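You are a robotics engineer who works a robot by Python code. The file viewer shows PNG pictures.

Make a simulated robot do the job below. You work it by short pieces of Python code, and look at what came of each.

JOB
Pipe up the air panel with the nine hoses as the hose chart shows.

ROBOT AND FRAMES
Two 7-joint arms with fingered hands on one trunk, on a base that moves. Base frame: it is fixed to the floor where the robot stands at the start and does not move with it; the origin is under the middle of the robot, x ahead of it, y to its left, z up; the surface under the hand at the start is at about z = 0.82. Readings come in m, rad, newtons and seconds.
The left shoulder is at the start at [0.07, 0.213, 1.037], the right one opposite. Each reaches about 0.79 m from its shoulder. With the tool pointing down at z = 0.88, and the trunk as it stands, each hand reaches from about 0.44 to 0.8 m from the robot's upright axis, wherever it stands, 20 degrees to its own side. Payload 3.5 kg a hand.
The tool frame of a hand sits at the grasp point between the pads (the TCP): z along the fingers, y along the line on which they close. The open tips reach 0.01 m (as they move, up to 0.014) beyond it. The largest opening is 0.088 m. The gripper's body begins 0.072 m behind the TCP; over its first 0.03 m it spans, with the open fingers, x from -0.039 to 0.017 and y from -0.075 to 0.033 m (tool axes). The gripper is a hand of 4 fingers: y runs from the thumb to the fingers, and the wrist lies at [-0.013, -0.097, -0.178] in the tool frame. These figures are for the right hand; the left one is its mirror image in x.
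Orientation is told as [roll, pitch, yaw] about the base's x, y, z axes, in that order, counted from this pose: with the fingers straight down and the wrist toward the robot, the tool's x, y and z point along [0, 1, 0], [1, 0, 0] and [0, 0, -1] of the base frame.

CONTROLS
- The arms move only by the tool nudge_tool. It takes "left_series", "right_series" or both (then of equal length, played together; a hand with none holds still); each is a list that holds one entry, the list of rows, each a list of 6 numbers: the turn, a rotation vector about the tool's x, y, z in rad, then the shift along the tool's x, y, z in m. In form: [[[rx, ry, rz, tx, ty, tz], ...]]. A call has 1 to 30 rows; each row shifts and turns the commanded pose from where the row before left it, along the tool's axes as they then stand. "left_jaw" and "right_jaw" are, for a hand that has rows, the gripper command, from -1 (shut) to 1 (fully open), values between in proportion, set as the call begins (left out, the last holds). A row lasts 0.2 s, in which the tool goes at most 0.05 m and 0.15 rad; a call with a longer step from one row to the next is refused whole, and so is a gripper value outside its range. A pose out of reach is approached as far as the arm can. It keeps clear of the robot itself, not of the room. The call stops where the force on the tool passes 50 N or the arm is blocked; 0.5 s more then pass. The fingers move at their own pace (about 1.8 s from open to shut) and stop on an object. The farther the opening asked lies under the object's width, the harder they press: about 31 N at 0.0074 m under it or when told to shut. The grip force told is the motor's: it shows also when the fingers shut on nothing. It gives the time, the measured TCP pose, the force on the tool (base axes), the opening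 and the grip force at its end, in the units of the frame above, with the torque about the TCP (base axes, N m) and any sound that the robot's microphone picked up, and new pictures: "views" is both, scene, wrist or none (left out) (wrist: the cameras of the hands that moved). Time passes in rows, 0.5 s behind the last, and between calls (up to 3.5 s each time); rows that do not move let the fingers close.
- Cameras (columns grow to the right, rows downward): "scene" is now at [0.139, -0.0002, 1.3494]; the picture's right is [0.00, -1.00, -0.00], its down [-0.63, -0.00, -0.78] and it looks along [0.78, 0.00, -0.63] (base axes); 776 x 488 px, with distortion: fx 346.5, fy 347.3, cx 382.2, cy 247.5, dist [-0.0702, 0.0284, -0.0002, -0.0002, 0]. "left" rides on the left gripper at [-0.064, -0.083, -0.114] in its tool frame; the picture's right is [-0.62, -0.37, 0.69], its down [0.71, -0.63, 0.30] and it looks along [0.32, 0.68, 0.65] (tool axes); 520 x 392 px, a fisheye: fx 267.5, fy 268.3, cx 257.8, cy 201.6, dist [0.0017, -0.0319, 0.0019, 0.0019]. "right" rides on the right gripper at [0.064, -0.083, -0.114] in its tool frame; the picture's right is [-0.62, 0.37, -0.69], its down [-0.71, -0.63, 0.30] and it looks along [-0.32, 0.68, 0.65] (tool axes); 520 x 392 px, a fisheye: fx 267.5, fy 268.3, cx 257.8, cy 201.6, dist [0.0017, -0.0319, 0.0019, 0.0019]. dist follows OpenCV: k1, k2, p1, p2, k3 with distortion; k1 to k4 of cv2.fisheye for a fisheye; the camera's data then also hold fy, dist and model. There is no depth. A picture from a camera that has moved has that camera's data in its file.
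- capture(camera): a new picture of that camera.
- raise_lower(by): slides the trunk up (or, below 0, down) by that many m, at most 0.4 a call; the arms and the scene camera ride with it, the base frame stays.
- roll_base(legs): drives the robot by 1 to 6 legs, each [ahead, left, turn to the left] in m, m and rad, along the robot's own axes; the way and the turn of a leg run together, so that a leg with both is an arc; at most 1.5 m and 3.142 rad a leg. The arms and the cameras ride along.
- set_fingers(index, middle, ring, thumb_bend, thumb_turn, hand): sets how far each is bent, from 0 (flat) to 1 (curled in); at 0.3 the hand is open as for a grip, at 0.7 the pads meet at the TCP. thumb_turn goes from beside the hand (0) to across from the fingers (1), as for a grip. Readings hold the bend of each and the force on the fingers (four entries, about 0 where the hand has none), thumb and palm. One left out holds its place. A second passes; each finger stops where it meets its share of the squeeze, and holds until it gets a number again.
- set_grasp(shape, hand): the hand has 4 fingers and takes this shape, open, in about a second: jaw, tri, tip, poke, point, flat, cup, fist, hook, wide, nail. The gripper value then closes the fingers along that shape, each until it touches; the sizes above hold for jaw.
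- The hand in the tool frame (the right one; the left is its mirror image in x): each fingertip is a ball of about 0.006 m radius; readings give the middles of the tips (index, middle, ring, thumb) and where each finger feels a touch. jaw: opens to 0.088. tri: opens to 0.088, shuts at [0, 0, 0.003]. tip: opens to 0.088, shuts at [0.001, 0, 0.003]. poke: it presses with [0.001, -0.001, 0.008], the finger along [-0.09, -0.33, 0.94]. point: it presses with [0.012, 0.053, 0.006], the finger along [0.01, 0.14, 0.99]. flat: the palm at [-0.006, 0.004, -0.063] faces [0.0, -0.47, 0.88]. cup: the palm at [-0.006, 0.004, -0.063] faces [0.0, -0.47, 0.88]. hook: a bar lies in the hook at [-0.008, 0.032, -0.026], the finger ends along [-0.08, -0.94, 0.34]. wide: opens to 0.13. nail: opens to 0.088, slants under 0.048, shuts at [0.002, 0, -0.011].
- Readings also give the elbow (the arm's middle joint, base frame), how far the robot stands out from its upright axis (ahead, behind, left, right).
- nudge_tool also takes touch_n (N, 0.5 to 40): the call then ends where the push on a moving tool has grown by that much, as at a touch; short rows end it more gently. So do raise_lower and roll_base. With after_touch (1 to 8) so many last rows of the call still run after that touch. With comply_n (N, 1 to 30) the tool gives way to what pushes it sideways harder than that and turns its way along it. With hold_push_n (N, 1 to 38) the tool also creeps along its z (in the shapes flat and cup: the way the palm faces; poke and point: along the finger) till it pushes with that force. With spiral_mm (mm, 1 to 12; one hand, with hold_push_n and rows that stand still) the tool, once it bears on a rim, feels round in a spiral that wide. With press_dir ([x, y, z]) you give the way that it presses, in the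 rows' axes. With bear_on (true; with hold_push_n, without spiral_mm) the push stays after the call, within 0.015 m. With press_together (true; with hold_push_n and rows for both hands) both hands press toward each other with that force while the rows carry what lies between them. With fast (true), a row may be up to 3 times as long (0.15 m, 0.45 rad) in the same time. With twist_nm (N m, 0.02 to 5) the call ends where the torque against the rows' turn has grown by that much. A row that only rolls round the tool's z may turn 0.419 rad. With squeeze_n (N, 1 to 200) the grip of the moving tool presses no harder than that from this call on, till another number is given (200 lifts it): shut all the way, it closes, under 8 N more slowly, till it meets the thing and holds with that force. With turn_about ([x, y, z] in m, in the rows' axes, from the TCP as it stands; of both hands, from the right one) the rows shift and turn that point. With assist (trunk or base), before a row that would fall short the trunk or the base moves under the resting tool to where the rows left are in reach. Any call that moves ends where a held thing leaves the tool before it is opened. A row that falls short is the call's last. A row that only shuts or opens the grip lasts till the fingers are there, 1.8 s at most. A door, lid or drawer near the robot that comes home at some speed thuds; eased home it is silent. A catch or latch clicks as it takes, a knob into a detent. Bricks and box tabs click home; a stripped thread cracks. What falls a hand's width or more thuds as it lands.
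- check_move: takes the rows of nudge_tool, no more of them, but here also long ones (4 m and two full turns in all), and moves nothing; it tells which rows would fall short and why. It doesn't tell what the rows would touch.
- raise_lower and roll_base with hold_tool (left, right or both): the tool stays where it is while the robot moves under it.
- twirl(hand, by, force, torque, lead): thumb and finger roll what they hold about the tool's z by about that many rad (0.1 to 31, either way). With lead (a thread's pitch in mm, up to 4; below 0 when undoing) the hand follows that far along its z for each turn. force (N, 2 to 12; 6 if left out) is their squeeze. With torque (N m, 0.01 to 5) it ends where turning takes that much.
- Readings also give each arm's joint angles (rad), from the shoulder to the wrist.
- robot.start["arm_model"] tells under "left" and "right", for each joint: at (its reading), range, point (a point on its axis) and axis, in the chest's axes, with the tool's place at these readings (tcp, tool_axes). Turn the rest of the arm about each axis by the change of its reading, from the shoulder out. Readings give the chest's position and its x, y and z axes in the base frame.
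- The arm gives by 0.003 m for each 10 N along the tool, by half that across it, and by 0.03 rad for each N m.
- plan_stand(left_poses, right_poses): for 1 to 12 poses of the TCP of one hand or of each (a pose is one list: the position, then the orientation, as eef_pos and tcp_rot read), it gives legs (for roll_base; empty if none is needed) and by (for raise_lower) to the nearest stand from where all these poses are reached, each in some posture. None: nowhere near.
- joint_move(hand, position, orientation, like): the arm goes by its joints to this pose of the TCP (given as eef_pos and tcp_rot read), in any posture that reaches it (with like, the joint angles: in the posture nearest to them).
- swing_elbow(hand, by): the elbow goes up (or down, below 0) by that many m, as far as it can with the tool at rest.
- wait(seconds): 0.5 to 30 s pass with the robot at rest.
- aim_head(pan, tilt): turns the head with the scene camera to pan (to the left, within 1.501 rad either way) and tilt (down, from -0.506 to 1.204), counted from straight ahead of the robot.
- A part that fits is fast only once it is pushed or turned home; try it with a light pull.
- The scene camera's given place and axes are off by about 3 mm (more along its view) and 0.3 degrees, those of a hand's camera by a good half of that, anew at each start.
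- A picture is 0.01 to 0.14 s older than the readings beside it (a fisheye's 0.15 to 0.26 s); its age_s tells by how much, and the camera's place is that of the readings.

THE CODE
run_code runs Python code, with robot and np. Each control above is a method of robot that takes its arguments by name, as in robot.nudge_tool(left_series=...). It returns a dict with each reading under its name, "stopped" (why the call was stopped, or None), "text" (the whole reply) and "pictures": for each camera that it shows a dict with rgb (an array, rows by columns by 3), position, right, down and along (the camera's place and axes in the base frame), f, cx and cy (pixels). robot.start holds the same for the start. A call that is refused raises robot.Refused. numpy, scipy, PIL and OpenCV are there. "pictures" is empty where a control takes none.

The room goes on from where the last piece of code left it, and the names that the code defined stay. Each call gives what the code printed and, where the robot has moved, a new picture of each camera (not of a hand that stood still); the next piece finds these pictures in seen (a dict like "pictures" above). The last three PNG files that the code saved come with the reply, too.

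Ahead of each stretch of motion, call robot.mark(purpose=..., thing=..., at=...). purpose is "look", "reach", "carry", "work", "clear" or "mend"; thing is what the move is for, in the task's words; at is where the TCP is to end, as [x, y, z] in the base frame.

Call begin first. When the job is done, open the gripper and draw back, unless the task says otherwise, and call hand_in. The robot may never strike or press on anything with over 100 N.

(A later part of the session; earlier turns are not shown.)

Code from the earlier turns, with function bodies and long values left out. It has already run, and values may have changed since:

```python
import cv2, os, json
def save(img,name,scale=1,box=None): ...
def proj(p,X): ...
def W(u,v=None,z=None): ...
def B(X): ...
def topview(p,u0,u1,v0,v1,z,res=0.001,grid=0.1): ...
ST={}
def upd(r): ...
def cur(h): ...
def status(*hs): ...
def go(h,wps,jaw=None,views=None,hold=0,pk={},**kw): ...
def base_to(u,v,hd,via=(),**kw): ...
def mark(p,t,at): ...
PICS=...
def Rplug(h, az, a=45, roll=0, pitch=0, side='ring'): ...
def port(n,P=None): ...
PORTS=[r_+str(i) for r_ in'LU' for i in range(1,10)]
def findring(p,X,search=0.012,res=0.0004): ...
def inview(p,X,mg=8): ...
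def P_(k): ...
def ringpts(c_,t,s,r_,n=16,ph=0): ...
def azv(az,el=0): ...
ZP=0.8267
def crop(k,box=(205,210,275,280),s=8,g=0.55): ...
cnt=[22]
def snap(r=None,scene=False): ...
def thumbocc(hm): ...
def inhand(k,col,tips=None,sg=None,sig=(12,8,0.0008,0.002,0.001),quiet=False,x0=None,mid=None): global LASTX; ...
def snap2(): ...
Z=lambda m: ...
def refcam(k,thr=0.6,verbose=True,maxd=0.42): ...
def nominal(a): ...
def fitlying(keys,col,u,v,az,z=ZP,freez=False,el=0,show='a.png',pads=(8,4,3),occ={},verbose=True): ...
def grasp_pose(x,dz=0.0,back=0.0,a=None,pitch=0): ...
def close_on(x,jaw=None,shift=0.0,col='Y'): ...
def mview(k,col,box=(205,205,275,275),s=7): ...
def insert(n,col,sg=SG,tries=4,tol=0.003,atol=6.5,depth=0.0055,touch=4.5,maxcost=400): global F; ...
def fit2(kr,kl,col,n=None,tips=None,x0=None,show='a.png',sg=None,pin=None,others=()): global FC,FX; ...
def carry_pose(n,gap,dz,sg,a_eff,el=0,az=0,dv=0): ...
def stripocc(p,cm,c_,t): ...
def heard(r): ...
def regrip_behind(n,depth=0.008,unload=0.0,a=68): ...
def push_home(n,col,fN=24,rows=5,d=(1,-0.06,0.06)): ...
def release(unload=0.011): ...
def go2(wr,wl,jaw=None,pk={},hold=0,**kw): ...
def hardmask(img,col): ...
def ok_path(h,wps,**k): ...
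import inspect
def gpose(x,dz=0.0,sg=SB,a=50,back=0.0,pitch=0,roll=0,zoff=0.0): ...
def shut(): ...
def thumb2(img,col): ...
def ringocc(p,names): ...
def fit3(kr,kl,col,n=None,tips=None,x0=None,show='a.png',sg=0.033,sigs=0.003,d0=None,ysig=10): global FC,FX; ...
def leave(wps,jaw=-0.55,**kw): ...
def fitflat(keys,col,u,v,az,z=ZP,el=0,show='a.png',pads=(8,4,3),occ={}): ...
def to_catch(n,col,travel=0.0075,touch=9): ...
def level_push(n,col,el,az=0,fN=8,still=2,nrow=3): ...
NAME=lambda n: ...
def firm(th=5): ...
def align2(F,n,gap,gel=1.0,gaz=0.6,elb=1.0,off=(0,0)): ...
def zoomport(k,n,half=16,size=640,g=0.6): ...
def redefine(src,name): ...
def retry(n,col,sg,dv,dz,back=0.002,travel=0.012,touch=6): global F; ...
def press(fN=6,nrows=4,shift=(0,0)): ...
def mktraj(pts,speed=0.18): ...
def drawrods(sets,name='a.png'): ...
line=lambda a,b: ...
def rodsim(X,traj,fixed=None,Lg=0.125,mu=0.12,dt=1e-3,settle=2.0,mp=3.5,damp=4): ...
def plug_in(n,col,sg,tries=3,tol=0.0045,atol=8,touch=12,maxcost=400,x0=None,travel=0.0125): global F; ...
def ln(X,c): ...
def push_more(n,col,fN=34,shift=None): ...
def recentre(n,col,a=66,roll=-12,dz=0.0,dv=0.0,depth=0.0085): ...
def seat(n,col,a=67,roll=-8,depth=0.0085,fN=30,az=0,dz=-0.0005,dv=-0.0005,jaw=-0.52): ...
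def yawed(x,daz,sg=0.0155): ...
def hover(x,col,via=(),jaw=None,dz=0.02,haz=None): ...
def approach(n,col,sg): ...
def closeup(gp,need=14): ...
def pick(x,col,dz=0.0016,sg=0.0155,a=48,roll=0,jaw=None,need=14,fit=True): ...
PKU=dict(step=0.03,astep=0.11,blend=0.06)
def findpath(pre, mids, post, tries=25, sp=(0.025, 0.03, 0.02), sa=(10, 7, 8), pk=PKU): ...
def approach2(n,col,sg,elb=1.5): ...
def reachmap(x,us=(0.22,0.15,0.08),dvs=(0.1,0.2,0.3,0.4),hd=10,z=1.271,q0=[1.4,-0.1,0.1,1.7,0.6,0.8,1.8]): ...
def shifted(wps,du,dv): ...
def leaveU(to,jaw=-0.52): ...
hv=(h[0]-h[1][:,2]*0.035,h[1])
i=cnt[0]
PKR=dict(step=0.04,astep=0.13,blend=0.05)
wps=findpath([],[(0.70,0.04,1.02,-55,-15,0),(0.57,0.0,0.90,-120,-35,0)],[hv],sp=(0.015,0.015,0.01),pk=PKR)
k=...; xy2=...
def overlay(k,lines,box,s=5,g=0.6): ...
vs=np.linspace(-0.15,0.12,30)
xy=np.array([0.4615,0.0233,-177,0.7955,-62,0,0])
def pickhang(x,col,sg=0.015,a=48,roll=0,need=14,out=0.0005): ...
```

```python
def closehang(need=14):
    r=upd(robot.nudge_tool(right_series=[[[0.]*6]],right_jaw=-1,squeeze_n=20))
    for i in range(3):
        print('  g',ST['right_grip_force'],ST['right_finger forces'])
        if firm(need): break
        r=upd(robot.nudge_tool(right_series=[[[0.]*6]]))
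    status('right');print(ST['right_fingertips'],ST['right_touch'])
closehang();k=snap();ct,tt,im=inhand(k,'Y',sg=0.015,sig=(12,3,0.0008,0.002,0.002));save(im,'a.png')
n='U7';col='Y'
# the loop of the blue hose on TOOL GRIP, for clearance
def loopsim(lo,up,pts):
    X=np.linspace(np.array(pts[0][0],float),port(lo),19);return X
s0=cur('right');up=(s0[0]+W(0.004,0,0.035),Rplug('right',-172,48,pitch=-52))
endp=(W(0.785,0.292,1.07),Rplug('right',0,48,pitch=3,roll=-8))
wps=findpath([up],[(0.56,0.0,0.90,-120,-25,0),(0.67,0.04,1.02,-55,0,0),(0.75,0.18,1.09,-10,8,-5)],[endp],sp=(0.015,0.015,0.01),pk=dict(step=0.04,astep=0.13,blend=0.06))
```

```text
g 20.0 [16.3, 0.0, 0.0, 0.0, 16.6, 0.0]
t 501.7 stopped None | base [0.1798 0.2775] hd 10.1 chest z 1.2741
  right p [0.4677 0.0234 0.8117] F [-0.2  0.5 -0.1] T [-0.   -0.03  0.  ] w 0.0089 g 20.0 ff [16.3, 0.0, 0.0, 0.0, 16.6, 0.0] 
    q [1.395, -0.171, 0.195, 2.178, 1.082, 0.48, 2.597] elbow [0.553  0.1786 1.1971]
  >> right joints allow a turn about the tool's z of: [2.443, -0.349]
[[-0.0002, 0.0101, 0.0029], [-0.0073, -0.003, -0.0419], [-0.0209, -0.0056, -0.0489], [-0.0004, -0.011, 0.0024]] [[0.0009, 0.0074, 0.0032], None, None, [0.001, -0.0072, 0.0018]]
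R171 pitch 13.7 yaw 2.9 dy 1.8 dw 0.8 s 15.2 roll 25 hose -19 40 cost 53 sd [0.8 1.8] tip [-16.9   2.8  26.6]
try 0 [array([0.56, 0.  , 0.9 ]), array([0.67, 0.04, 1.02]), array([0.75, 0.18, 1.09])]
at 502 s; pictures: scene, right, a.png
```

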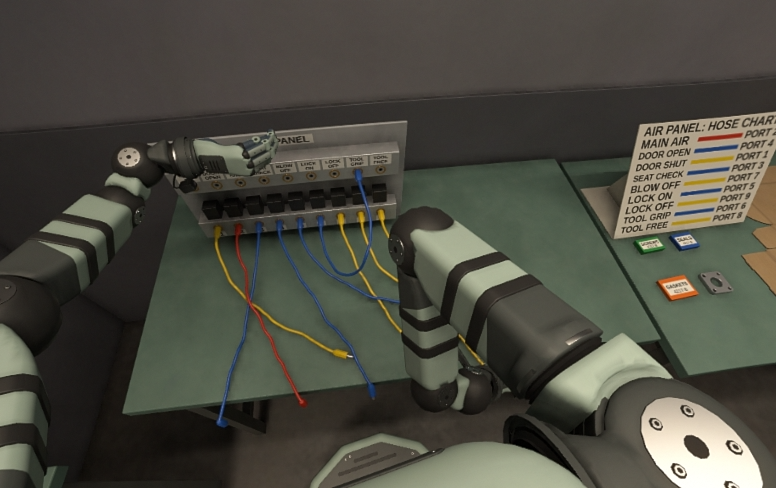

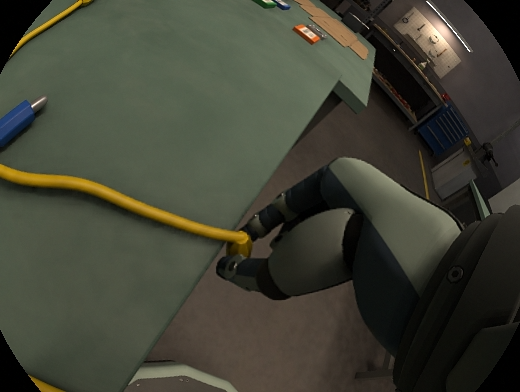

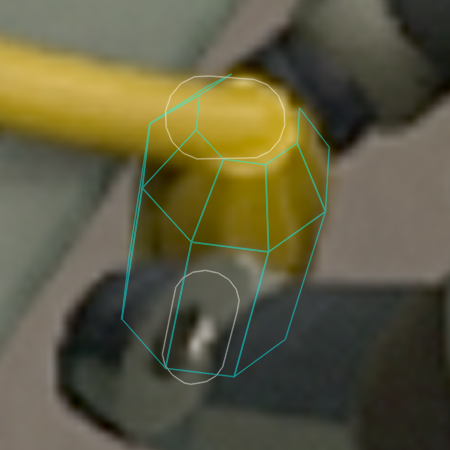

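```python
mark('carry','yellow hose from port 9 to LOCK OFF',carry_pose(n,0.007,0,0.016,50)[0])
wps[0]=(s0[0]+W(0.002,0,0.045),wps[0][1])
r=go('right',wps,pk=dict(step=0.04,astep=0.13,blend=0.06),hold=1);status('right');print(ST['right_fingertips'],ST['right_touch'])
kr,kl=snap2();save(PICS[kl]['rgb'],'b.png',1.5)
if firm(): F=fit2(kr,kl,col,n,sg=0.0155,x0=[10,0,0.0005,0.0005,0.0155,0,-7,0,0,0])
```

```text
t 508.5 stopped None | base [0.1798 0.2774] hd 10.1 chest z 1.2718
  right p [0.7839 0.2924 1.0704] F [-0.2  0.3 -0.9] T [-0.05  0.02  0.  ] w 0.0075 g 20.0 ff [18.3, 0.1, 0.0, 0.0, 18.2, 0.1] 
    q [2.316, 0.028, 0.19, 1.88, -0.257, 0.421, -1.726] elbow [0.5191 0.1155 1.4487]
  >> right joints allow a turn about the tool's z of: [2.269, -1.047]
[[0.0006, 0.0104, 0.0026], [-0.0074, -0.002, -0.0492], [-0.0209, -0.0042, -0.0546], [-0.0006, -0.0097, 0.0027]] [[0.0001, 0.0084, 0.0032], None, None, [-0.0004, -0.0059, 0.0024]]
R172 pitch 11.7 yaw 0.2 dy 0.7 dw 0.1 s 12.8 gapL [-0.7  1. ] cost 77 | tip rel U7 [-54.4  -3.2  39.1] az -0.3 el -0.4
at 509 s; pictures: scene, right, b.png, a.png
```

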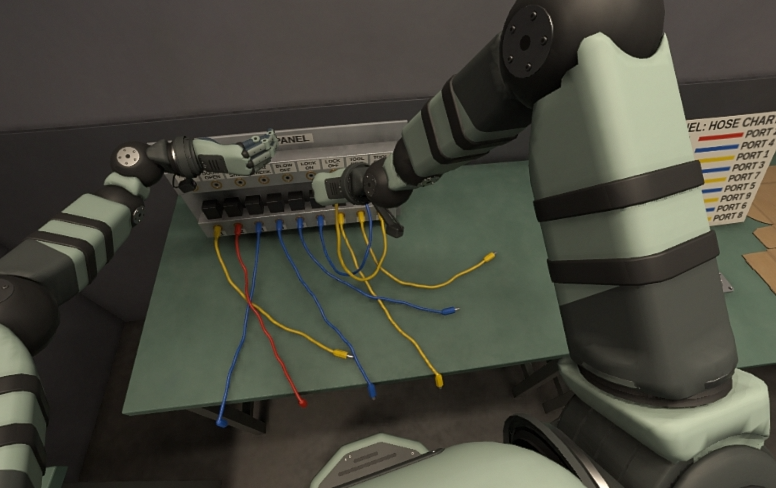

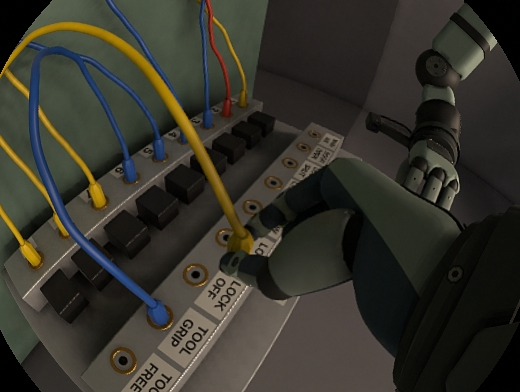

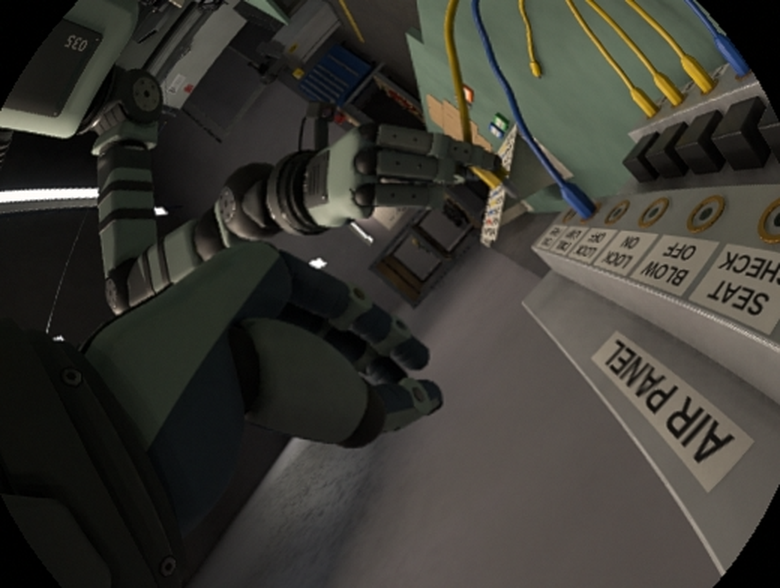

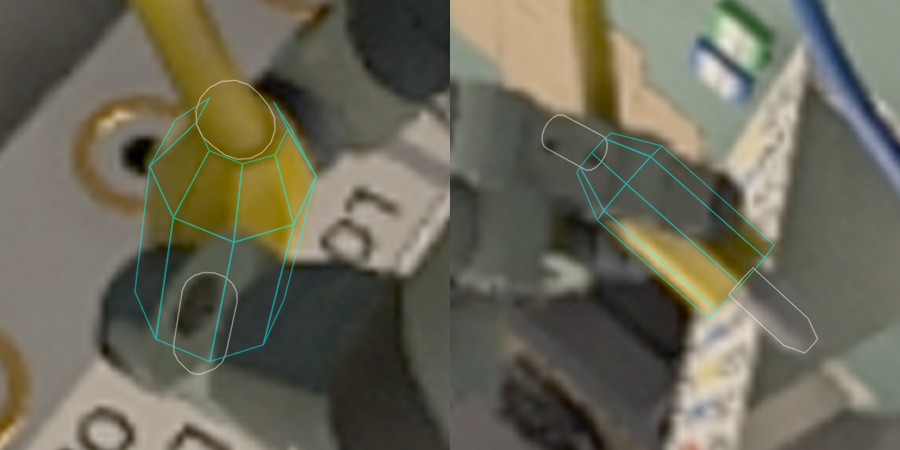

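```python
src=inspect.getsource(fit2).replace('(x[6]+6)/8,x[7]/8','(x[6]-H0)/HS,x[7]/HS');H0=-6;HS=8;redefine(src,'fit2')
H0=-25;HS=15
F=fit2(kr,kl,col,n,sg=0.0135,x0=[11,0,0.0005,0.0002,0.013,0,-30,0,0,0],show='b.png');print(np.round(FX,4))
dp=approach2(n,col,0.0132,elb=0.5);print(dp)
if dp and dp>0.0055: print(seat(n,col,roll=-12,a=66,fN=33))
```

```text
R172 pitch 10.1 yaw 0.3 dy 0.9 dw 0.1 s 12.9 gapL [-0.5  0.8] cost 342 | tip rel U7 [-54.4  -2.9  39.7] az 0.1 el 1.2
[ 10.0607   0.3065   0.0009   0.0001   0.0129  -0.4598 -50.4059 -13.6207  -0.0005   0.0008]
t 510.2 stopped None | base [0.1798 0.2775] hd 10.1 chest z 1.2717
  right p [0.8311 0.295  1.0312] F [ 0.3  0.4 -0.3] T [ 0.01 -0.03  0.01] w 0.0075 g 20.3 ff [18.3, 0.0, 0.0, 0.1, 18.1, 0.0] 
    q [2.128, 0.024, 0.161, 1.616, -0.288, 0.312, -1.724] elbow [0.5468 0.1185 1.4024]
  >> right joints allow a turn about the tool's z of: [3.491, -1.222]
R173 pitch 11.1 yaw -0.2 dy 0.6 dw -0.1 s 13.4 gapL [-0.4  1.1] cost 92 | tip rel U7 [-7.4 -3.1 -0.8] az -0.6 el -1.3
t 512.0 stopped None | base [0.1797 0.2775] hd 10.1 chest z 1.2707
  right p [0.847  0.2994 1.0317] F [-6.6  0.   0.8] T [-0.03  0.02 -0.02] w 0.0085 g 19.6 ff [20.1, 0.0, 0.0, 0.0, 20.7, 0.1] 
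    q [2.086, 0.017, 0.157, 1.515, -0.295, 0.255, -1.717] elbow [0.5525 0.1207 1.3904]
  >> right joints allow a turn about the tool's z of: [3.316, -1.222]
R174 pitch 5.8 yaw -1.0 dy 1.7 dw -0.5 s 12.6 gapL [0.2 0.6] cost 139 | tip rel U7 [7.  2.4 1.6] az -0.1 el 4.3
L174 U7 depth 7.4 dz 0.5 cost 47
0.007401202322481143
regrip err [ 0.0006 -0.0018  0.0005] None
L175 U7 depth 7.5 dz 0.1 cost 14
w 0.0083 [0.0, 0.0, 0.0, 0.1, 0.3, 0.1] [None, None, None, [-0.0021, -0.004, 0.0052]] err [ 0.0011  0.0007 -0.0001] [ 0.3413  0.3654 -0.6   ]
t 516.4 stopped None | base [0.1795 0.2773] hd 10.1 chest z 1.2711
  right p [0.8312 0.2997 1.0285] F [-29.9  -4.7   0.3] T [-0.03  0.01 -0.05] w 0.0017 g 31.1 ff [14.9, 0.1, 0.0, 0.0, 23.8, 0.0] 
    q [2.054, -0.044, 0.117, 1.639, -0.339, 0.609, -1.922] elbow [0.5504 0.14   1.3829]
  >> right joints allow a turn about the tool's z of: [4.887, -0.873]
[ 0.0042  0.0001 -0.001 ] [[0.0017, 0.0066, 0.0032], [-0.0073, -0.0033, -0.0477], [-0.021, -0.0054, -0.0542], [0.0004, -0.0071, 0.0017]]
L176 U7 depth 10.2 dz -0.2 cost 9
False
at 516 s; pictures: scene, right, left, a.png, c.png, b.png
```

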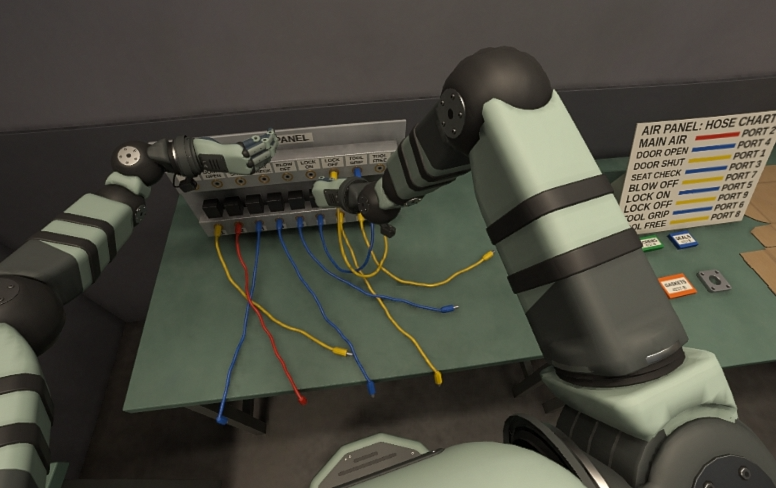

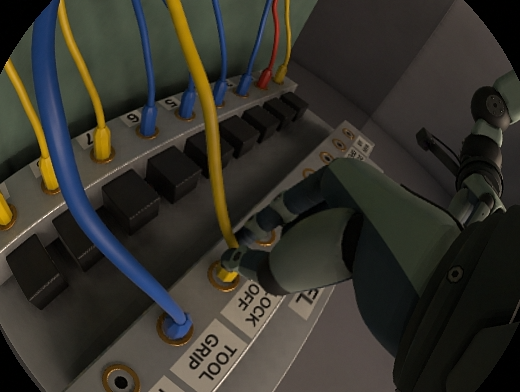

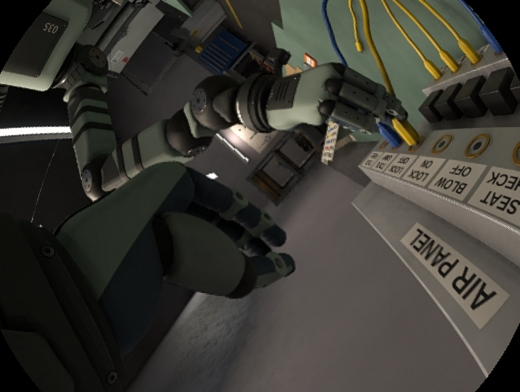

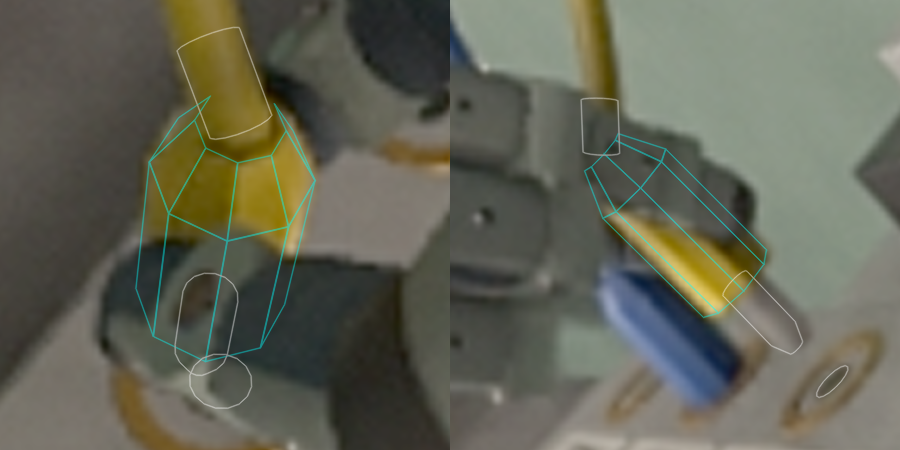

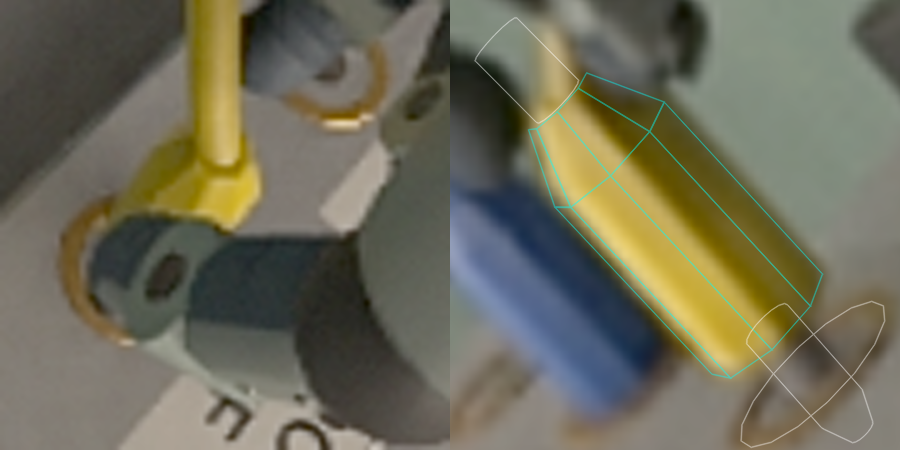

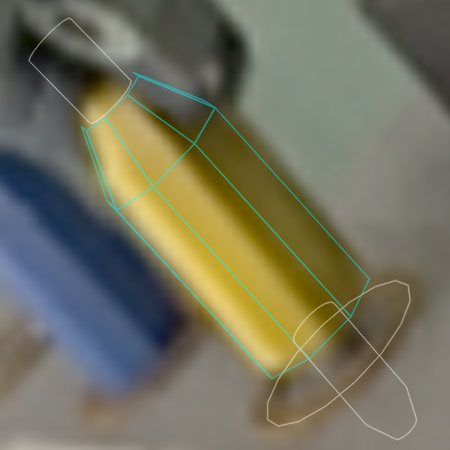

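```python
print(push_more(n,col,fN=35,shift=(-0.0025,0.0003)))
```

```text
t 517.5 stopped None | base [0.1797 0.2775] hd 10.1 chest z 1.2711
  right p [0.8359 0.297  1.0298] F [-33.1  -1.6   0.2] T [ 0.01 -0.01  0.  ] w 0.0017 g 30.8 ff [17.6, 0.0, 0.1, 0.0, 22.2, 0.0] 
    q [2.047, -0.037, 0.106, 1.62, -0.353, 0.59, -1.923] elbow [0.5524 0.1398 1.3785]
  >> right joints allow a turn about the tool's z of: [4.887, -0.873]
  >> heard: snap
[ 0.0046 -0.0027  0.0013]
L177 U7 depth 15.2 dz 0.3 cost 16
True
at 517 s; pictures: scene, right, b.png
```

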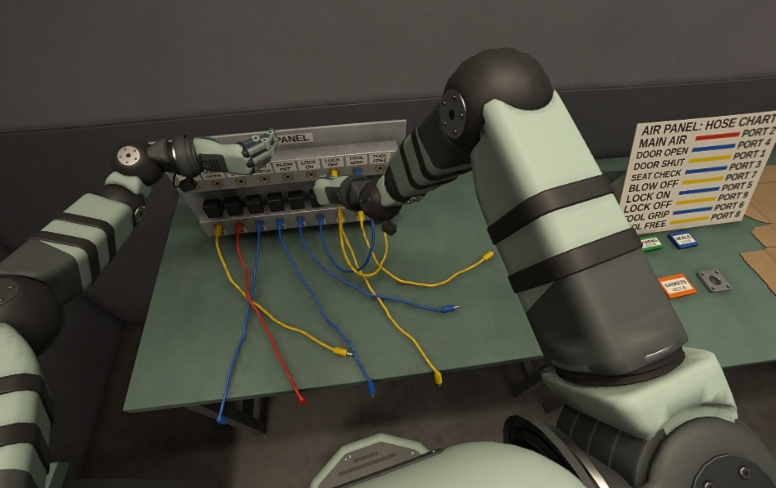

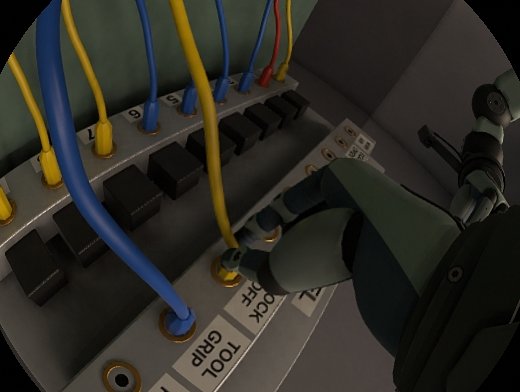

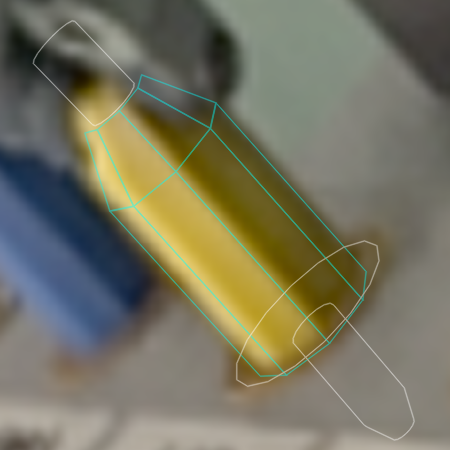

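```python
src=inspect.getsource(seat).replace("s1[1])])+[[0.]*6] if np.hypot","s1[1])])+[[0.]*6]*3 if np.hypot").replace('fN=30','fN=33');redefine(src,'seat')
w=(W(0.775,0.21,1.10),Rplug('right',-15,48))
mark('clear','let go of the yellow hose at LOCK OFF',w[0])
r=leaveU(w);status('right')
xy=np.array([0.748,-0.072,-60,ZP,0,0,0])
mark('reach','free end of the yellow hose from port 8',grasp_pose(xy)[0])
r=base_to(0.18,0.175,10);status('right')
k=snap(r,scene=True);i=cnt[0]
save(topview(P_('S%d'%i),0.40,1.0,-0.3,0.7,0.826),'c.png')
xy=fitflat(['S%d'%i],'Y',*xy[:3],show='a.png')
```

```text
t 519.5 stopped None | base [0.1797 0.2775] hd 10.1 chest z 1.2709
  right p [0.7776 0.2083 1.0976] F [ 0.6 -0.3 -0.1] T [-0.03  0.01  0.01] w 0.0218 g 0.1 ff [0.0, 0.1, 0.1, 0.1, 0.0, 0.0] 
    q [2.449, 0.208, 0.105, 2.07, -0.237, 0.545, -1.62] elbow [0.4988 0.0548 1.4741]
  >> right joints allow a turn about the tool's z of: [1.92, -1.396]
t 521.1 stopped None | base [0.1831 0.1761] hd 9.8 chest z 1.2699
  right p [0.7773 0.1024 1.0983] F [ 0.3 -0.8 -0.2] T [ 0.02 -0.01  0.04] w 0.0218 g 0.0 ff [0.0, 0.0, 0.0, 0.0, 0.0, 0.0] 
    q [2.452, 0.209, 0.105, 2.072, -0.239, 0.543, -1.623] elbow [ 0.4987 -0.0434  1.4758]
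plug [  0.7421  -0.0693 -60.2576   0.1211  -0.3472] cost 9
at 521 s; pictures: scene, right, left, c.png, a.png
```

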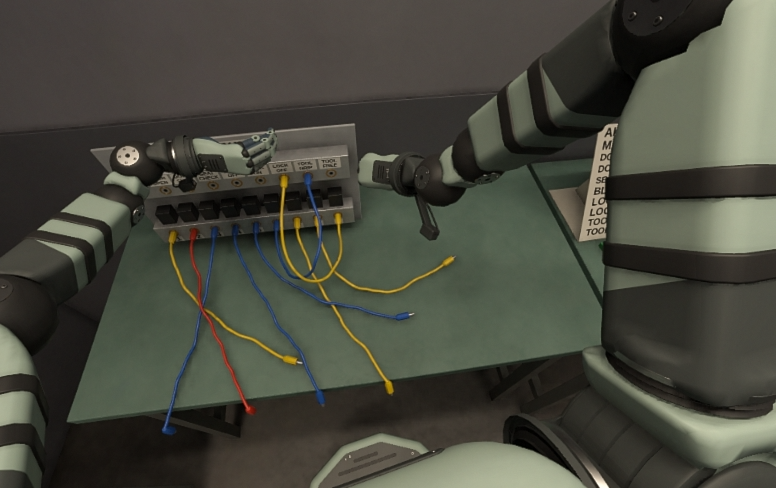

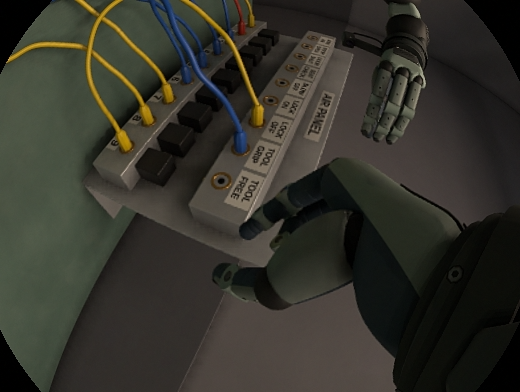

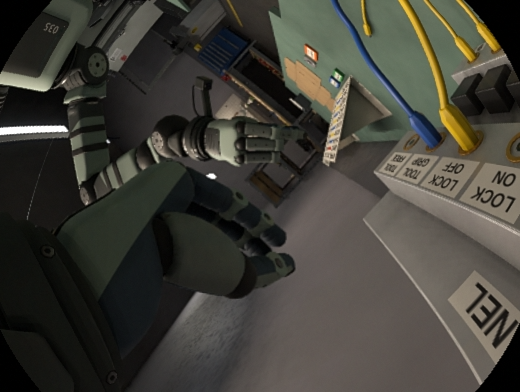

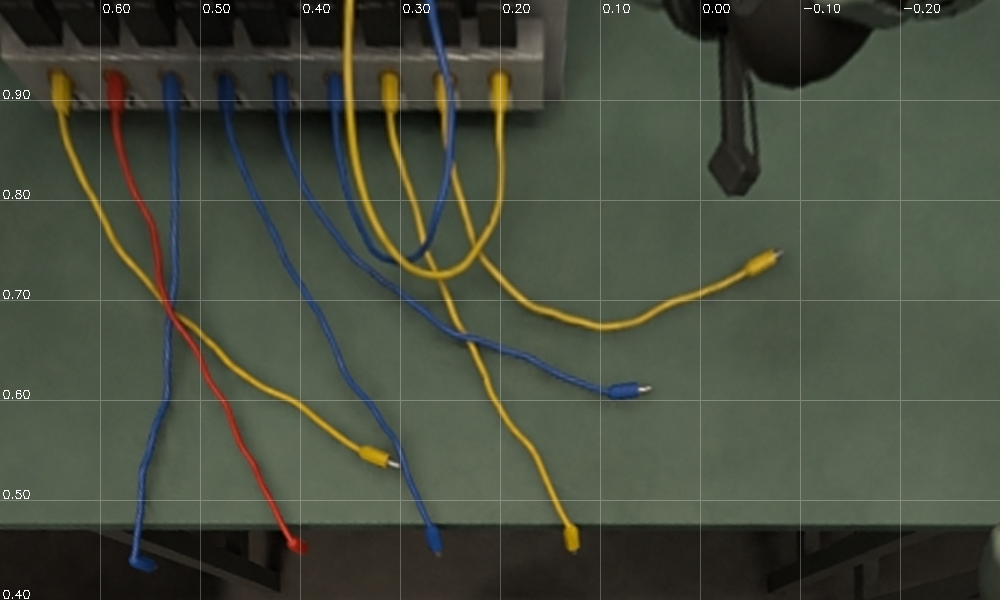

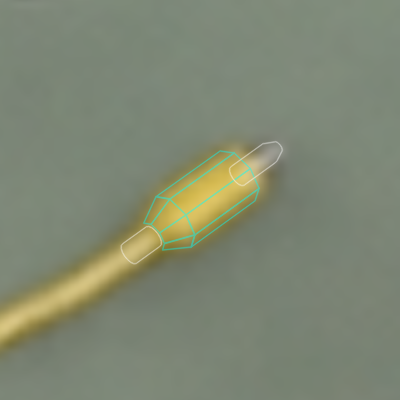

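```python
xy2=hover(xy,'Y',via=[(W(0.745,-0.03,0.93),Rplug('right',-50,48))])
if xy2 is not None: print(pick(xy2,'Y'))
n='U9';col='Y'
if firm(12):
    s0=cur('right');up=(s0[0]+W(0.003,0.003,0.03),s0[1])
    endp=(W(0.785,0.18,1.05),Rplug('right',0,48,pitch=3,roll=-6))
    wps=findpath([up],[(0.76,0.0,0.96,-30,8,0)],[endp],sp=(0.012,0.015,0.01))
```

```text
t 523.6 stopped None | base [0.183  0.1763] hd 9.8 chest z 1.2667
  right p [ 0.7321 -0.0509  0.8501] F [-0.4 -1.  -0.3] T [ 0.01  0.04 -0.01] w 0.0218 g 0.1 ff [0.1, 0.0, 0.0, 0.0, 0.1, 0.0] 
    q [1.606, 0.398, 0.452, 1.745, 0.675, 1.121, -0.831] elbow [ 0.574  -0.0767  1.2498]
  >> right joints allow a turn about the tool's z of: [1.571, -3.142]
plug [  0.7401  -0.0661 -59.049   23.353  -13.3645] cost 81
aim err [-0.0003 -0.0009 -0.0002] F [-0.0634 -0.2144 -0.9   ] [0.1, 0.0, 0.1, 0.0, 0.0, 0.0] up 0.0002
  g 20.3 [17.6, 0.0, 0.1, 0.0, 17.6, 0.0]
t 526.0 stopped None | base [0.183  0.1763] hd 9.8 chest z 1.2667
  right p [ 0.7309 -0.0519  0.8307] F [-0.6 -0.3  0.5] T [ 0.02  0.02 -0.02] w 0.0094 g 20.3 ff [17.6, 0.0, 0.1, 0.0, 17.6, 0.0] 
    q [1.55, 0.37, 0.431, 1.688, 0.635, 1.129, -0.829] elbow [ 0.5737 -0.0699  1.2338]
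  >> right joints allow a turn about the tool's z of: [4.189, -3.491]
[[0.0011, 0.008, 0.0029], [-0.0069, -0.0033, -0.0439], [-0.0211, -0.0069, -0.0503], [-0.0001, -0.0117, 0.0019]] [[0.0014, 0.0052, 0.004], None, None, [0.0006, -0.0092, 0.0017]]
R180 pitch 11.2 yaw 1.1 dy -2.0 dw 1.2 s 15.7 roll 14 hose -4 7 cost 135 sd [1.1 1.6] tip [-17.2  -3.3  26.2]
True
try 0 [array([0.76, 0.  , 0.96])]
at 526 s; pictures: scene, right, left, b.png, a.png
```

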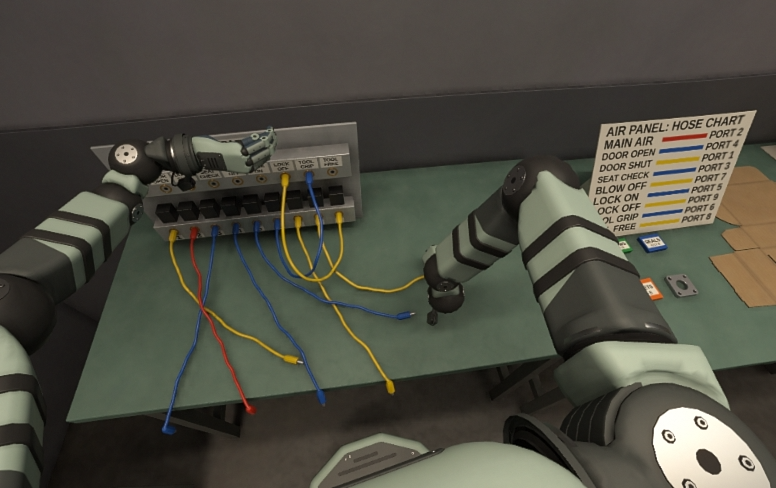

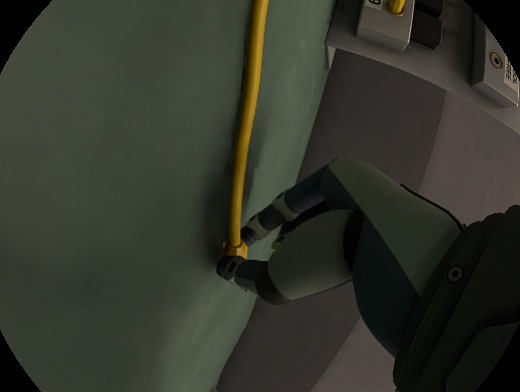

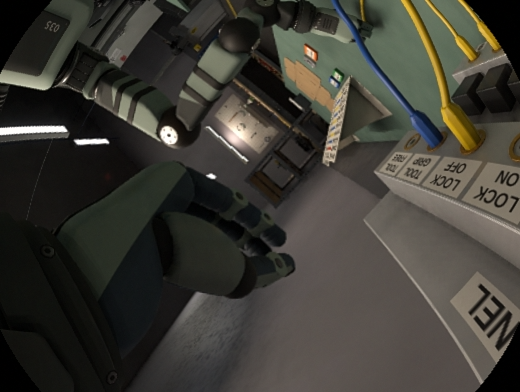

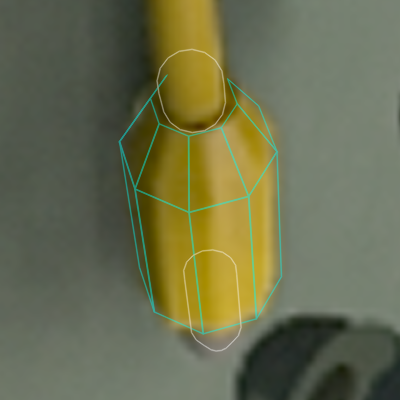

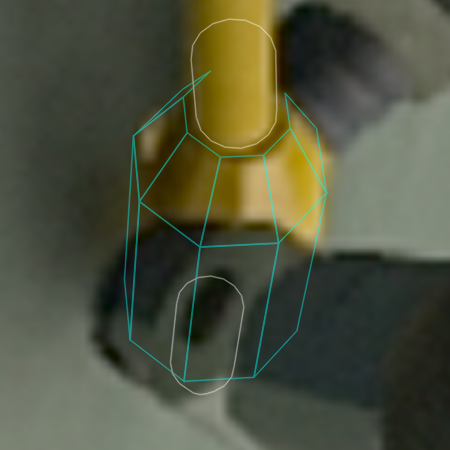

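```python
H0=-10;HS=12
def finish(n,col,sg,x0,roll=-10,a=66):
    global F
    kr,kl=snap2()
    if not firm(): print('grip weak');return
    F=fit2(kr,kl,col,n,sg=sg,x0=x0,show='b.png')
    if FC>500 or not -8<FX[0]<25: print('look first');return
    sg=(sg+FX[4])/2
    dp=approach2(n,col,sg,elb=1.5 if col=='B' else 0.5);print(dp)
    if dp and dp>0.0055:
        ok=seat(n,col,roll=roll,a=a);print(ok)
        return ok
mark('carry','yellow hose from port 8 to TOOL FREE',carry_pose(n,0.007,0,0.016,48)[0])
r=go('right',wps,pk=PKU,hold=1);status('right');print(ST['right_fingertips'],ST['right_touch'])
ok=finish(n,col,0.016,[8,0,0,0.0005,0.016,0,-12,0,0,0],roll=-8,a=67)
```

```text
t 529.6 stopped None | base [0.183  0.1763] hd 9.8 chest z 1.2715
  right p [0.7838 0.1805 1.0504] F [ 0.4 -0.6  0.1] T [ 0.04  0.03 -0.01] w 0.0088 g 20.1 ff [17.9, 0.0, 0.0, 0.0, 18.1, 0.0] 
    q [2.267, -0.204, -0.105, 1.861, -0.576, 0.517, -1.602] elbow [0.5105 0.0731 1.4339]
  >> right joints allow a turn about the tool's z of: [2.443, -0.524]
[[0.0011, 0.008, 0.0029], [-0.0074, -0.0015, -0.0491], [-0.0211, -0.0046, -0.0553], [-0.0001, -0.0117, 0.0019]] [[0.0013, 0.0059, 0.0035], None, None, [0.0007, -0.0083, 0.0023]]
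R181 pitch 13.6 yaw 0.7 dy -1.0 dw 1.2 s 17.7 gapL [-0.7  1.8] cost 337 | tip rel U9 [-49.6 -19.4  18. ] az 0.3 el -2.6
t 531.0 stopped None | base [0.183  0.1763] hd 9.8 chest z 1.27
  right p [0.8267 0.2003 1.0305] F [-0.3  0.9  0.5] T [-0.02 -0.04  0.01] w 0.0088 g 19.6 ff [18.1, 0.0, 0.0, 0.0, 18.0, 0.1] 
    q [2.133, -0.15, -0.024, 1.642, -0.454, 0.464, -1.597] elbow [0.5344 0.0626 1.3982]
  >> right joints allow a turn about the tool's z of: [3.665, -0.698]
R182 pitch 6.3 yaw -0.1 dy -0.2 dw 1.1 s 17.9 gapL [-0.2  0.9] cost 54 | tip rel U9 [-7.3  0.4  0.7] az 0.2 el 6.8
t 535.1 stopped stopped in row 9 (right hand): the force on the tool changed by as much as was asked; the commanded pose now lies on the row's line, as far along as the tool got | base [0.1833 0.1762] hd 9.8 chest z 1.27
  right p [0.8373 0.2012 1.0306] F [-1.9 -0.4 -0.3] T [ 0.01  0.01 -0.02] w 0.0088 g 20.4 ff [19.0, 0.1, 0.0, 0.0, 19.2, 0.0] 
    q [2.121, -0.122, -0.024, 1.51, -0.461, 0.225, -1.496] elbow [0.5387 0.0539 1.399 ]
  >> right joints allow a turn about the tool's z of: [3.142, -1.396]
  >> stopped in row 9 (right hand): the force on the tool changed by as much as was asked; the commanded pose now lies on the row's line, as far along as the tool got
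R183 pitch 1.0 yaw -1.8 dy -0.1 dw 1.7 s 17.3 gapL [-0.4  2.2] cost 159 | tip rel U9 [ 0.6  2.4 -1.2] az -0.9 el 4.1
L183 U9 depth 2.1 dz -2.2 cost 14
0.0020606527585176793
at 535 s; pictures: scene, right, a.png, c.png, b.png
```

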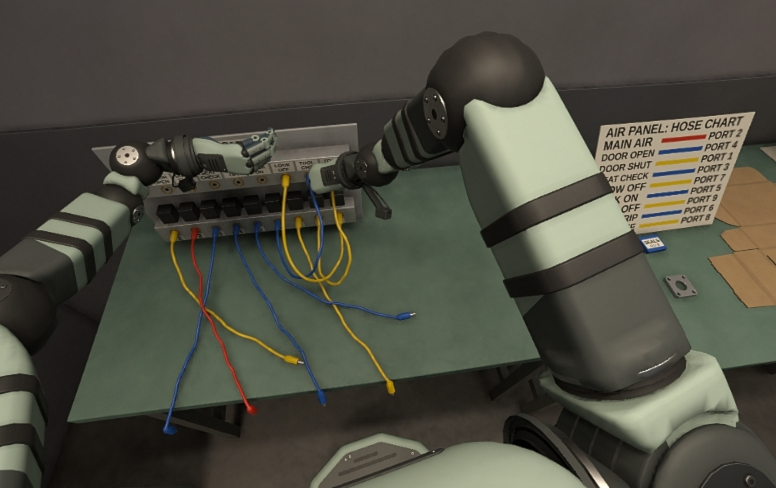

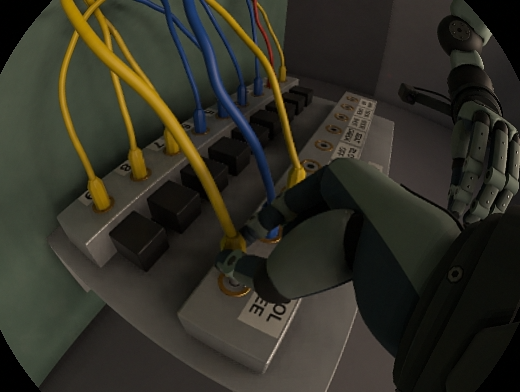

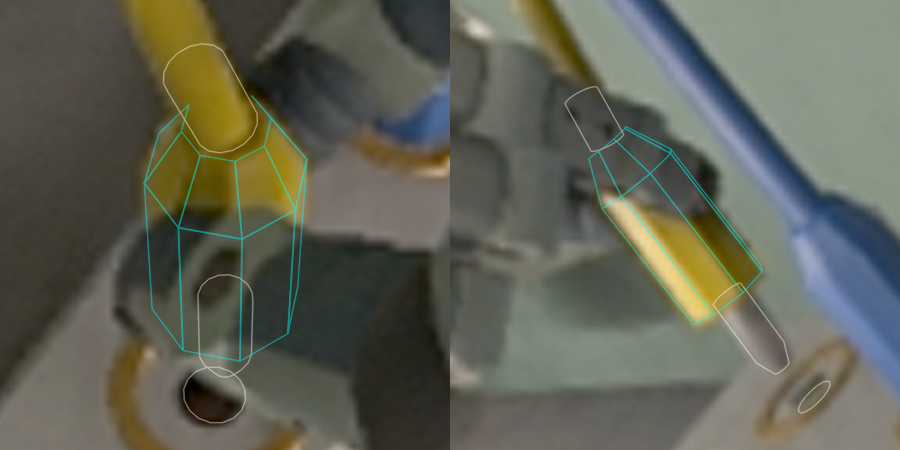

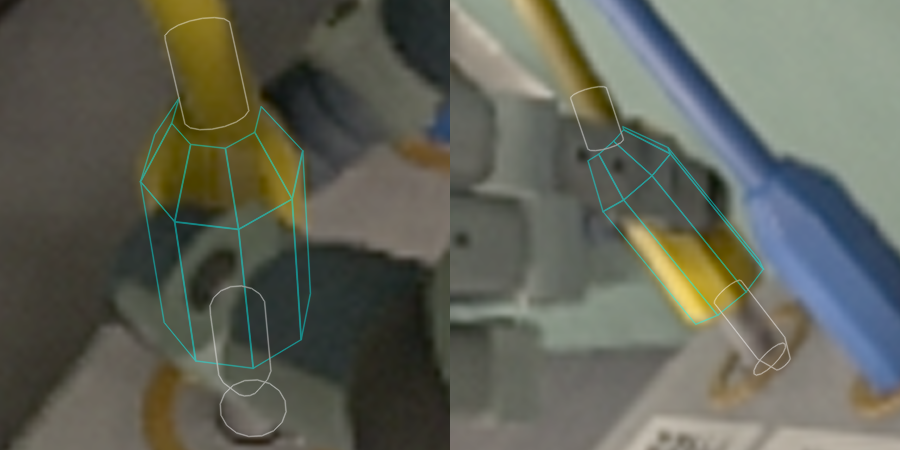

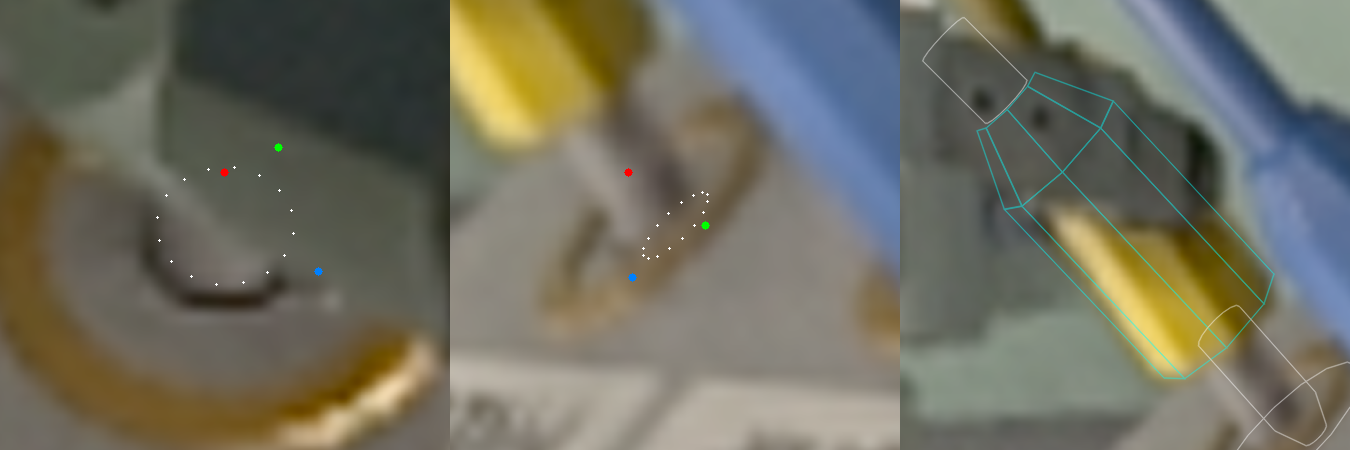

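```python
dp=level_push(n,col,8,0,fN=10,still=2,nrow=3)
save(np.hstack([zoomport('R%d'%cnt[0],n,size=500,half=24),zoomport('L%d'%cnt[0],n,size=500,half=24)]),'a.png')
```

```text
t 536.8 stopped None | base [0.183  0.1763] hd 9.8 chest z 1.2686
  right p [0.8401 0.2017 1.0356] F [-9.  -0.5 -1.1] T [-0.01  0.04 -0.03] w 0.0088 g 19.7 ff [18.9, 0.0, 0.0, 0.0, 20.4, 0.0] 
    q [2.105, -0.087, -0.019, 1.382, -0.483, -0.009, -1.403] elbow [0.5417 0.0479 1.3943]
  >> right joints allow a turn about the tool's z of: [2.967, -1.571]
L184 U9 depth 3.7 dz 1.7 cost 10
moved [0.0028 0.0005 0.005 ]
at 537 s; pictures: scene, right, b.png, a.png
```

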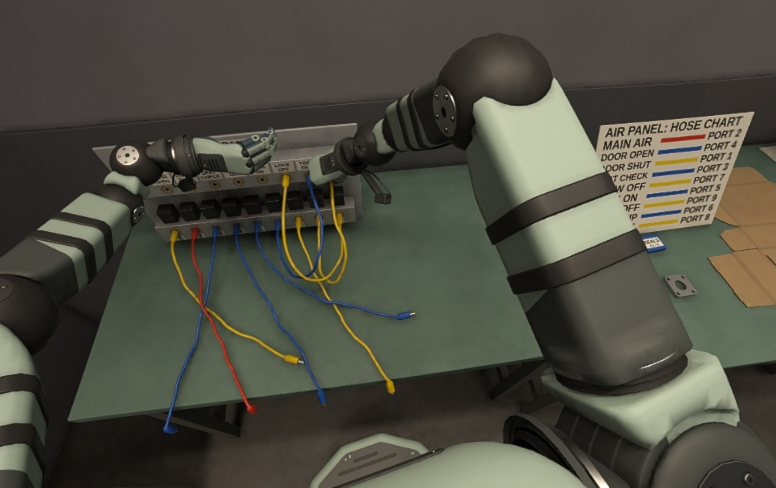

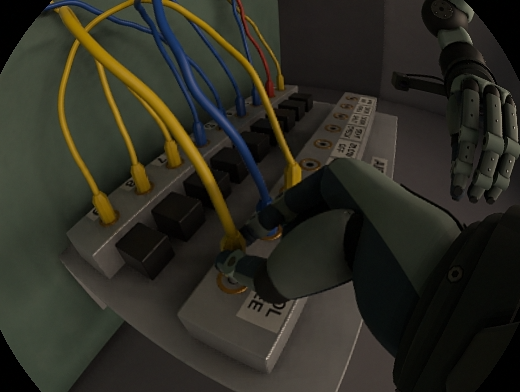

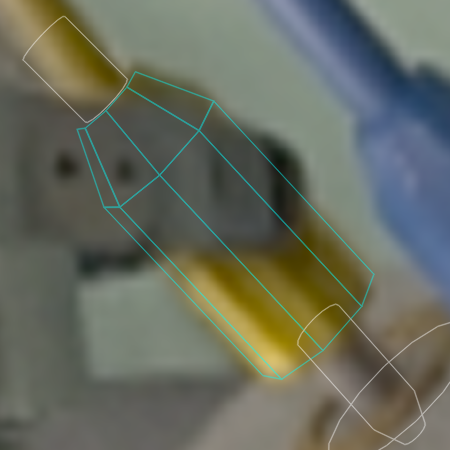

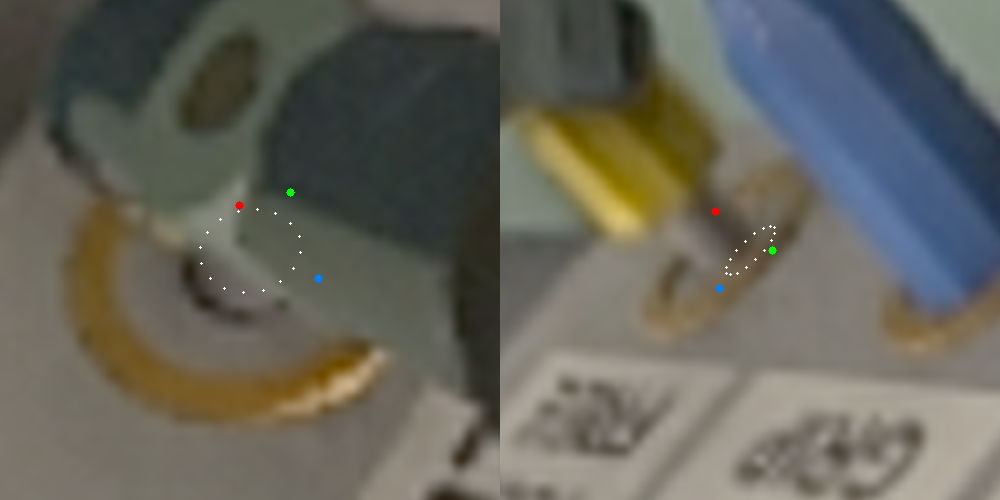

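```python
for kk in('R182','L182','R183','L183','R184','L184'):
    p=refcam(kk);p0=P_(kk)
    Y,s=findring(p,port('U9'),0.006);Y0_,s0_=findring(p0,port('U9'),0.006);print('   U9 ring refined',np.round((Y-port('U9'))*1000,1),round(s,2),' raw',np.round((Y0_-port('U9'))*1000,1),round(s0_,2))
def rings(k,box,s=4,ref=True):
    p=refcam(k,verbose=False) if ref else P_(k);im=crop(k,box,s)
    for m in PORTS:
        if inview(p,W(port(m)),2): cv2.polylines(im,[np.int32((proj(p,ringpts(W(port(m)),W(1,0,0),0,0.0098))-np.array(box[:2])+0.5)*s)],True,(0,255,255),1,cv2.LINE_AA)
    return im
save(np.hstack([rings('R184',(70,90,370,320),3),rings('L184',(300,0,520,230),3)]),'a.png')
save(np.hstack([rings('R184',(70,90,370,320),3,False),rings('L184',(300,0,520,230),3,False)]),'b.png')
```

```text
R182 ['U3', 'U4', 'U5'] corr [-1.  -0.3 -0.3  0.2  0.3  0.1] res 0.07
   U9 ring refined [ 0.  -0.7 -0.3] 0.56  raw [ 0.  -0.3 -0.7] 0.56
L182 no rings
Traceback (most recent call last):
  File "code195", line 3, in <module>
    Y,s=findring(p,port('U9'),0.006);Y0_,s0_=findring(p0,port('U9'),0.006);print('   U9 ring refined',np.round((Y-port('U9'))*1000,1),round(s,2),' raw',np.round((Y0_-port('U9'))*1000,1),round(s0_,2))
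                                                                                                                ~^~~~~~~~~~~
TypeError: unsupported operand type(s) for -: 'NoneType' and 'float'
at 537 s; pictures: none, as the robot has not moved
```

```python
for kk in('R183','L183','R184','L184'): p=refcam(kk)
def rings(k,box,s=4,ref=True):
    p=refcam(k,verbose=False) if ref else P_(k);im=crop(k,box,s)
    for m in PORTS:
        if inview(p,W(port(m)),2): cv2.polylines(im,[np.int32((proj(p,ringpts(W(port(m)),W(1,0,0),0,0.0098))-np.array(box[:2])+0.5)*s)],True,(0,255,255),1,cv2.LINE_AA)
    return im
save(np.hstack([rings('R184',(70,90,370,320),3),rings('L184',(300,0,520,230),3)]),'a.png')
```

```text
R183 ['U3', 'U4', 'U5'] corr [-1.5 -1.1  0.5 -0.7  0.7  0.2] res 0.07
L183 no rings
R184 ['U3', 'U4', 'U5'] corr [-0.8 -0.3  0.2  0.   0.1  0.1] res 0.13
L184 no rings
at 537 s; pictures: a.png
```

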